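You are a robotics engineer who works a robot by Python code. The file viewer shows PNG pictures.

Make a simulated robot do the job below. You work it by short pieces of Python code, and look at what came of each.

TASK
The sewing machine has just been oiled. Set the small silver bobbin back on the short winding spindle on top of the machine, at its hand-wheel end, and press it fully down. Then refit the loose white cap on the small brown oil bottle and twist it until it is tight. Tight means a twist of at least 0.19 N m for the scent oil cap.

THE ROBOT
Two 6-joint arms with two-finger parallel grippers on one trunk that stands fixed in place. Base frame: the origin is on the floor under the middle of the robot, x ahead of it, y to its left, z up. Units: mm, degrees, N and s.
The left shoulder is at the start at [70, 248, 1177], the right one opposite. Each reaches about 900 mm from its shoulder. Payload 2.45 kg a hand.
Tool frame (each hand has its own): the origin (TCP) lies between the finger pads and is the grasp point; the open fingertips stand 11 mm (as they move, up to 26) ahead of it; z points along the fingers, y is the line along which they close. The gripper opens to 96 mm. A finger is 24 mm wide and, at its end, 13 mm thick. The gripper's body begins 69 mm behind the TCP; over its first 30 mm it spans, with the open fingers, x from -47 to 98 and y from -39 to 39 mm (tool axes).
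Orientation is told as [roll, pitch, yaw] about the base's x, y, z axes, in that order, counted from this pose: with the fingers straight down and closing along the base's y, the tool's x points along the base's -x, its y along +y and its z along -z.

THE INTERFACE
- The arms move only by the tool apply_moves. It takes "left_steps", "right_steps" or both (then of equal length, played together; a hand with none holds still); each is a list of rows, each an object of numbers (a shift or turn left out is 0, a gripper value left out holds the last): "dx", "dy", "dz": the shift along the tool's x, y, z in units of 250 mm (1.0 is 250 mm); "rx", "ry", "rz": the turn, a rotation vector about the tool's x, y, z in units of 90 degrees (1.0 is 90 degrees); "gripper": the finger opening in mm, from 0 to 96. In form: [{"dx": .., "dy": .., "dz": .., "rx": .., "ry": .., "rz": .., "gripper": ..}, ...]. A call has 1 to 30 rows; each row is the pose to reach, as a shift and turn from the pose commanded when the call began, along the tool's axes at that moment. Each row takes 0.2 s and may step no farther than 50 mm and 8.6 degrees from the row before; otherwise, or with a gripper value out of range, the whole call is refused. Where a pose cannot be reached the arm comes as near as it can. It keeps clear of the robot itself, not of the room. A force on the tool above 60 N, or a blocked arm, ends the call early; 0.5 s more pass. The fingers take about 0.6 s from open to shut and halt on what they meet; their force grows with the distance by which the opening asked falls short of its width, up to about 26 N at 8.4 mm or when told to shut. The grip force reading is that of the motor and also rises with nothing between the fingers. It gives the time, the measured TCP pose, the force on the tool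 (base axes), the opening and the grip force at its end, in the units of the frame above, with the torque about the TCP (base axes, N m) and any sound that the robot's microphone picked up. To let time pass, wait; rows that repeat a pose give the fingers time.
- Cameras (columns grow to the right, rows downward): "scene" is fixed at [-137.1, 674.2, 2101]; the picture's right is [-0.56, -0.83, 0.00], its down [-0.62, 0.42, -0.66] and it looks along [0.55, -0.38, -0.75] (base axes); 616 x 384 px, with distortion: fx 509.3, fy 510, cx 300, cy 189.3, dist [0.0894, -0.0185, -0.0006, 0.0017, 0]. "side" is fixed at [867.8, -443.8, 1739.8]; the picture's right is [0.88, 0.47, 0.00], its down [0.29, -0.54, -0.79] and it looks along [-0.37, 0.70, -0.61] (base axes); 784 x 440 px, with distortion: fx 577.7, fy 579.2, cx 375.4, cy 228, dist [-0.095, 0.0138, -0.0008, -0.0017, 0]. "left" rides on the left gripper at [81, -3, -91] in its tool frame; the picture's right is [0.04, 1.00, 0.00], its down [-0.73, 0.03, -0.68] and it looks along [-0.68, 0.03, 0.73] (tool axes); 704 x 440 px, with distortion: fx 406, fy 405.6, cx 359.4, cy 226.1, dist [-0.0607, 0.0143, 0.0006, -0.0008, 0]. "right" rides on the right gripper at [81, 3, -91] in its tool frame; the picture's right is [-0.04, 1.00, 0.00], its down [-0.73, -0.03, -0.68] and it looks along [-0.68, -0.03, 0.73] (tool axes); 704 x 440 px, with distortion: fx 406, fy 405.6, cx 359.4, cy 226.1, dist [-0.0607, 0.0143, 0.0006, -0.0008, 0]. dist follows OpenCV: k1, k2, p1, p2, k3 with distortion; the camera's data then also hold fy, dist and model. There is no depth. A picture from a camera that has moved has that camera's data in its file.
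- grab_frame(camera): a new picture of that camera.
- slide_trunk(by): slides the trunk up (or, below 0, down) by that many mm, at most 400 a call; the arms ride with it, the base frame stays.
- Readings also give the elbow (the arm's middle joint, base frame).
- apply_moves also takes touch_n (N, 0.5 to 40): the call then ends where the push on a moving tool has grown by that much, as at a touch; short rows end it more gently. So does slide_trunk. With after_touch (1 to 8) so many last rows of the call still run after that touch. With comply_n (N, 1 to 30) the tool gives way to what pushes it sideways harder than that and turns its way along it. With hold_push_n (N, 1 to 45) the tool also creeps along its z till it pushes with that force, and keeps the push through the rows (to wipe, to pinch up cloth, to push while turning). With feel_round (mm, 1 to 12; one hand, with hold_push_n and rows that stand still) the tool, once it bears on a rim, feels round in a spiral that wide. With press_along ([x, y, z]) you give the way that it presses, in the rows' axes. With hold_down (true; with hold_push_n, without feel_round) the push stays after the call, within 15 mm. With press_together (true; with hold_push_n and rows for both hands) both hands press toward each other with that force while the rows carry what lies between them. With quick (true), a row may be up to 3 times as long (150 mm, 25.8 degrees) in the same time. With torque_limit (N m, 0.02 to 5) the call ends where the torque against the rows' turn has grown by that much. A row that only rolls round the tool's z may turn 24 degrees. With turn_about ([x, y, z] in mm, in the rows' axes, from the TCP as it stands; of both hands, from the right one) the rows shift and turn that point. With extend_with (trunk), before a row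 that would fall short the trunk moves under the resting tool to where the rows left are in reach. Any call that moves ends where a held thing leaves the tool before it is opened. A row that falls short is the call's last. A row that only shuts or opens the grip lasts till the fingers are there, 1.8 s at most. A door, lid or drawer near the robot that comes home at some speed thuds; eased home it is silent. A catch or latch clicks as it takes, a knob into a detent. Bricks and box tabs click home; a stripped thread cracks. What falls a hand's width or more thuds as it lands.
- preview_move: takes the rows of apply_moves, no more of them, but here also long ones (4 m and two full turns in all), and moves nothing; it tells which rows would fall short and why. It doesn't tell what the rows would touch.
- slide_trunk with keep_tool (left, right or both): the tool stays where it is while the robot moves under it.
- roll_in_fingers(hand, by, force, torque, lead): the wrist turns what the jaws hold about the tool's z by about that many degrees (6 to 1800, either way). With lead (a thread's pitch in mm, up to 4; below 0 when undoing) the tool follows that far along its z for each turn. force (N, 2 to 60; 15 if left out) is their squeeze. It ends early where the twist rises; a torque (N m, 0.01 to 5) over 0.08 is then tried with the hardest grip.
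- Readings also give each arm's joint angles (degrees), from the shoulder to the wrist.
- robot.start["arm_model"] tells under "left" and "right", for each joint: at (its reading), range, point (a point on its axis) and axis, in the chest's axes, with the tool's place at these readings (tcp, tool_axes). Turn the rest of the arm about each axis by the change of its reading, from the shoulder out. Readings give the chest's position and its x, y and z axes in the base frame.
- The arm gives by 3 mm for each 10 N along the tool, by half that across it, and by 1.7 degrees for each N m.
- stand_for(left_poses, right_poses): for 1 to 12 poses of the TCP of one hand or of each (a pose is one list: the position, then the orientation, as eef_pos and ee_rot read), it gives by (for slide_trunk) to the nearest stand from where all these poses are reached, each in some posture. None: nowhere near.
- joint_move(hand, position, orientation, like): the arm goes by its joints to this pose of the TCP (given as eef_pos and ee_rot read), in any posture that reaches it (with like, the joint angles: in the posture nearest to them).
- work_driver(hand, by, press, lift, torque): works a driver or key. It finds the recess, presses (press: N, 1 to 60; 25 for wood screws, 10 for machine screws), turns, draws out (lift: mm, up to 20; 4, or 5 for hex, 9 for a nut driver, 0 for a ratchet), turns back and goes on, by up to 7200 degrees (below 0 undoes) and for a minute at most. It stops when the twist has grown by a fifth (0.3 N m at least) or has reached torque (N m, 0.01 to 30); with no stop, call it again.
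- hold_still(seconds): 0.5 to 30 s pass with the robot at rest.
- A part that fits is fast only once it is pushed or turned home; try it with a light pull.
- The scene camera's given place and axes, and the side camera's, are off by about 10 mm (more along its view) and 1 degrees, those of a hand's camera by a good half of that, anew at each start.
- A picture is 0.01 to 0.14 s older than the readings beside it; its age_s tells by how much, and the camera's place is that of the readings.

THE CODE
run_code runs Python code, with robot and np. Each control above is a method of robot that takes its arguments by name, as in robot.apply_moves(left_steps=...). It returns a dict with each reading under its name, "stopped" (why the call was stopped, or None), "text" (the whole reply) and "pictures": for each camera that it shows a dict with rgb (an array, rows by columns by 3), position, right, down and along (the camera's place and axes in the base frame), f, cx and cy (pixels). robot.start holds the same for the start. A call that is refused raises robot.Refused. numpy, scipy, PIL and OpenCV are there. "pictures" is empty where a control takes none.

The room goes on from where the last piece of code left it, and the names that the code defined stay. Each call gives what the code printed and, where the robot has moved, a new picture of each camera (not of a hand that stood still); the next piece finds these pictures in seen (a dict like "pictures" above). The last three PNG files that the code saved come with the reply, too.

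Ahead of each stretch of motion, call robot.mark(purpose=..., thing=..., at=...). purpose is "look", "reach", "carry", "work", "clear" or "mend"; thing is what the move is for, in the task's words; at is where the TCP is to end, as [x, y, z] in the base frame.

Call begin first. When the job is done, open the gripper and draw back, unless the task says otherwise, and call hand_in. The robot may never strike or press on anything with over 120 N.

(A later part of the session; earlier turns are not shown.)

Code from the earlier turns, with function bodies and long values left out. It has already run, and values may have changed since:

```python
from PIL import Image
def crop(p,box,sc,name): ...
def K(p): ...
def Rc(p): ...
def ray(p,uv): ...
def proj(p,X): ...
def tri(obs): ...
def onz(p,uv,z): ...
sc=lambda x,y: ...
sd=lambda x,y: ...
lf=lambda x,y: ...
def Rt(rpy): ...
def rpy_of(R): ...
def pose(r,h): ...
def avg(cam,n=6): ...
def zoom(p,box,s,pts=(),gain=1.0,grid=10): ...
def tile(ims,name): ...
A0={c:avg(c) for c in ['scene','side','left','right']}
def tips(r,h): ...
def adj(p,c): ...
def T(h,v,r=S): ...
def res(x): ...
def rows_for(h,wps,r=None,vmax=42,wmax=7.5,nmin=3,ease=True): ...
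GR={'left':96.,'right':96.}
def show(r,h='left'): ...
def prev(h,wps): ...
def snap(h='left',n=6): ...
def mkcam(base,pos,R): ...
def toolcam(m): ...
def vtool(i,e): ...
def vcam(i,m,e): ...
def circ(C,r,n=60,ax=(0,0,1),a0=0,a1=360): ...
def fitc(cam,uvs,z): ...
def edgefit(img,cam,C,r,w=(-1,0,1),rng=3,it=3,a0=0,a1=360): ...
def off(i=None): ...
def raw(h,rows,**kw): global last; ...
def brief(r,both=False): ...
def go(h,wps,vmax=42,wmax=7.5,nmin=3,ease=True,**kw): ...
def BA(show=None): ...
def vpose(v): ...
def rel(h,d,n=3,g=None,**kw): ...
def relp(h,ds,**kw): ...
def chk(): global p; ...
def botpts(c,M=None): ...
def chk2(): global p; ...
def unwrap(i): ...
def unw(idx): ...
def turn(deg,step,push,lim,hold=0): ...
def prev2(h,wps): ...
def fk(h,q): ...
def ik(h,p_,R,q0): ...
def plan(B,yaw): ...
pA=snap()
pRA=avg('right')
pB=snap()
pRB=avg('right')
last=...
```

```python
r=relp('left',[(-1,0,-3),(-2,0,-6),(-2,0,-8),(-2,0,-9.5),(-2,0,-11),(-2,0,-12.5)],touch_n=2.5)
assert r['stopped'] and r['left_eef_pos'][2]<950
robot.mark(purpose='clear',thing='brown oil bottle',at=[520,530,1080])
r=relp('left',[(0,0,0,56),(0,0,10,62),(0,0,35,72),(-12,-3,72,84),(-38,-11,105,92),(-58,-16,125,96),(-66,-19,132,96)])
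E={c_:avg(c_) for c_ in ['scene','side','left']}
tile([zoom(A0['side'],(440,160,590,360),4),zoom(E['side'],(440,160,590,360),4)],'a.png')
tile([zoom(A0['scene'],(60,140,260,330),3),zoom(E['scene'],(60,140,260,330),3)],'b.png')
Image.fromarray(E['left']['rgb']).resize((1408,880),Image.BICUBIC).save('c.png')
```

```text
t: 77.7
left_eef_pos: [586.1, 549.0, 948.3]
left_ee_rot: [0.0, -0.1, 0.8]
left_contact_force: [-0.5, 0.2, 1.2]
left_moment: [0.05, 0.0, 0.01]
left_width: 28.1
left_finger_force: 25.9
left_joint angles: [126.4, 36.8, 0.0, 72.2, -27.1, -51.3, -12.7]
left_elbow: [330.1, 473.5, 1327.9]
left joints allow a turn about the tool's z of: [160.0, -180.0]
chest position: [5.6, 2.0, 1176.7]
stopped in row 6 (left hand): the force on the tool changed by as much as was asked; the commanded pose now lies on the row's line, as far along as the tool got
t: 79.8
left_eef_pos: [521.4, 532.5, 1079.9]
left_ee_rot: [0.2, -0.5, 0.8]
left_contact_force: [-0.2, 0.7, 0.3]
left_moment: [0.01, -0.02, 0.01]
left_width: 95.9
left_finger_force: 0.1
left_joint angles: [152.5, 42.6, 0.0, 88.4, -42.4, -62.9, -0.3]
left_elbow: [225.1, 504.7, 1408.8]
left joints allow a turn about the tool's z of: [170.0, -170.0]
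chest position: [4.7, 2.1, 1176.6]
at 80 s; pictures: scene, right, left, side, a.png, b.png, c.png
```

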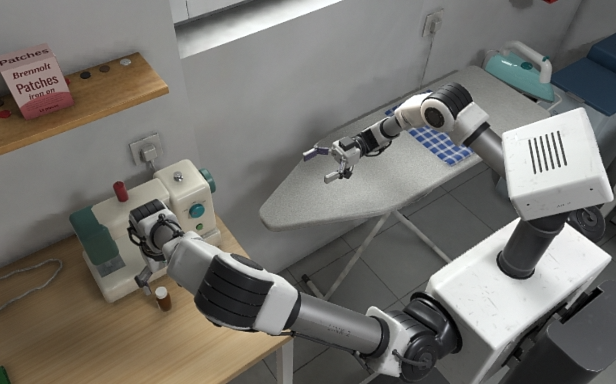

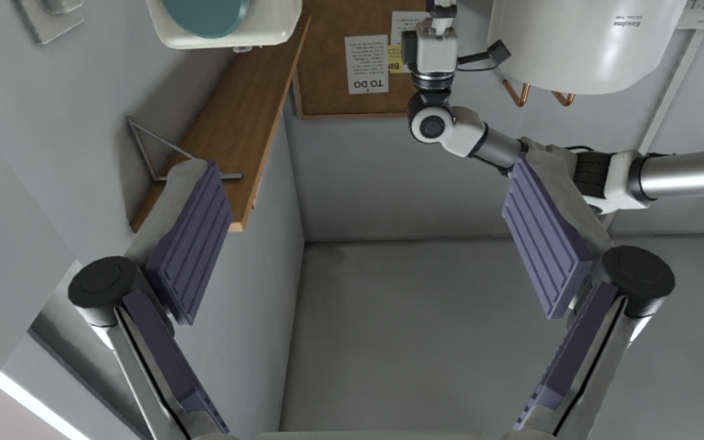

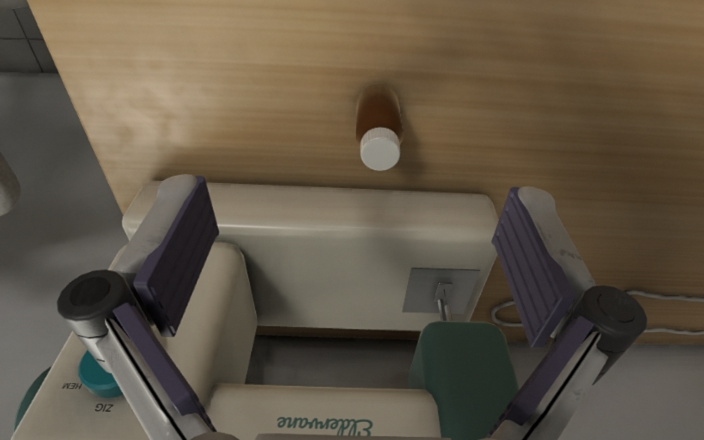

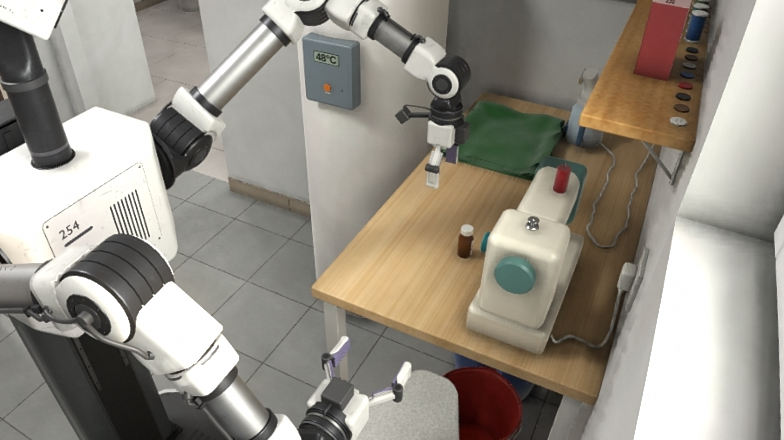

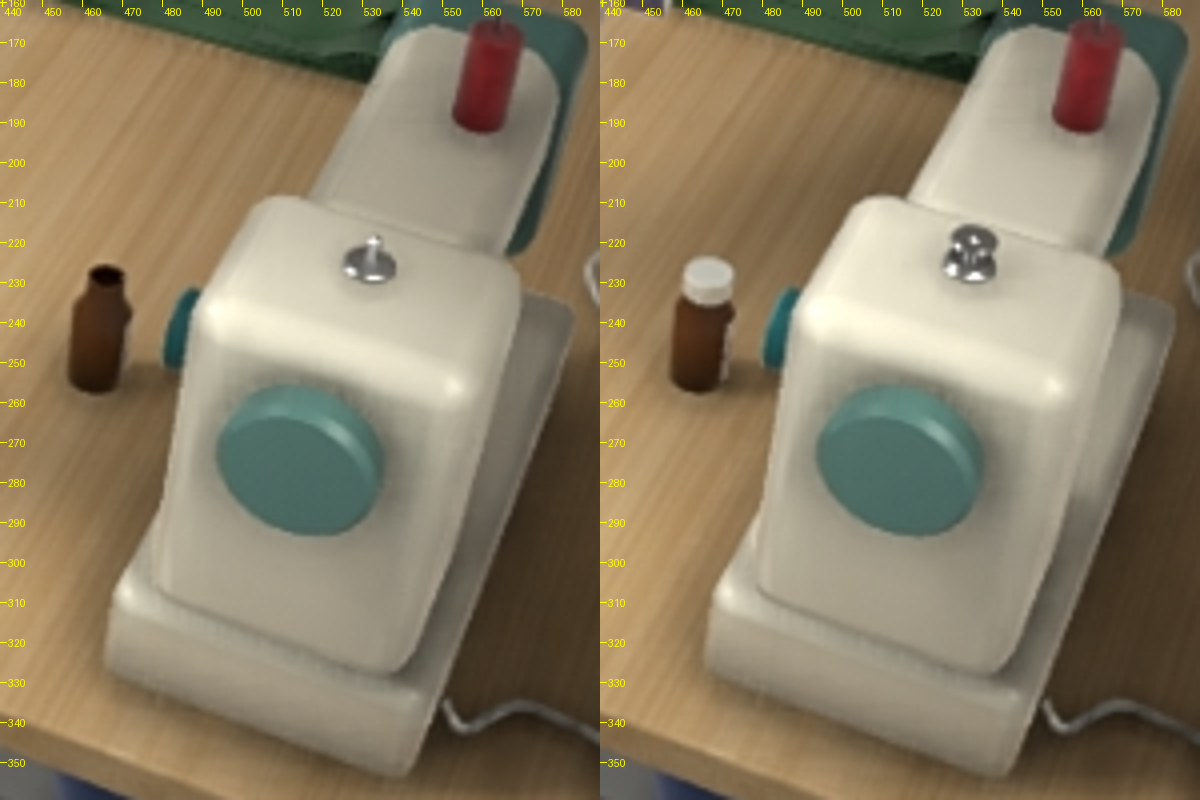

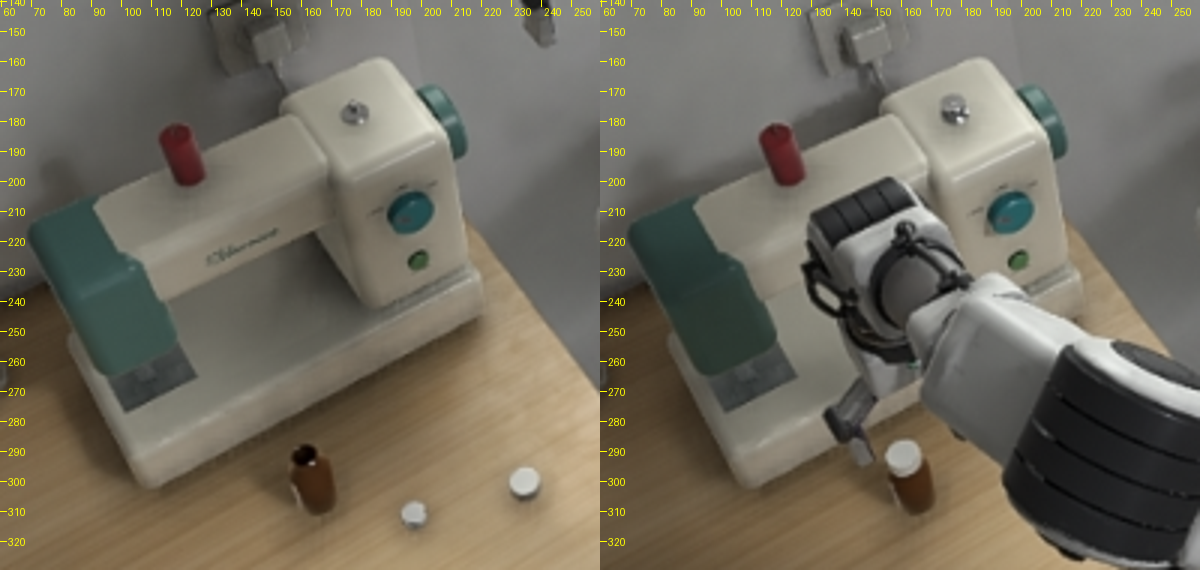

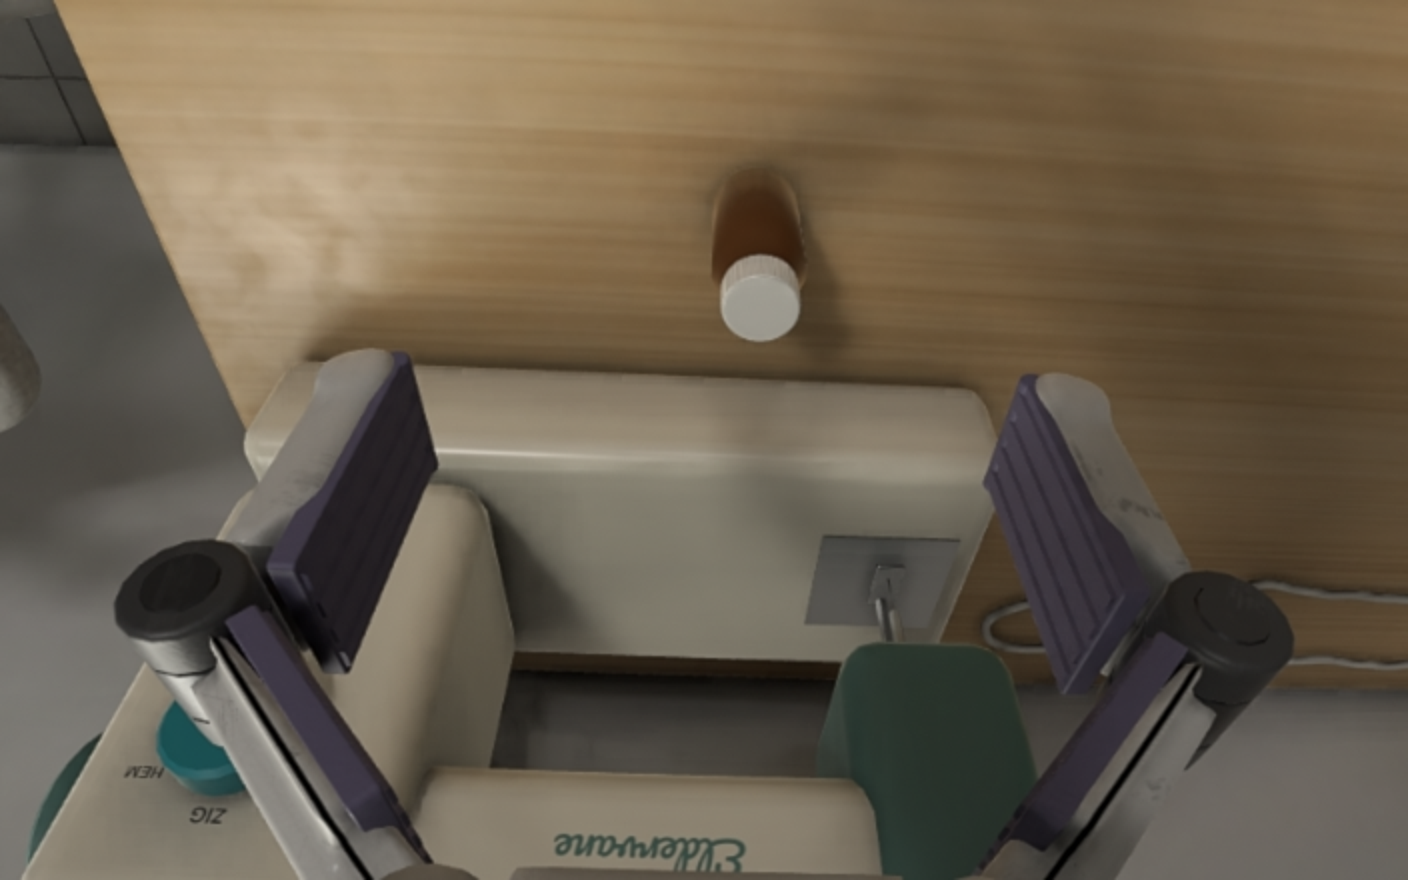

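Request:
hand_in()

```text
Handed in.
```

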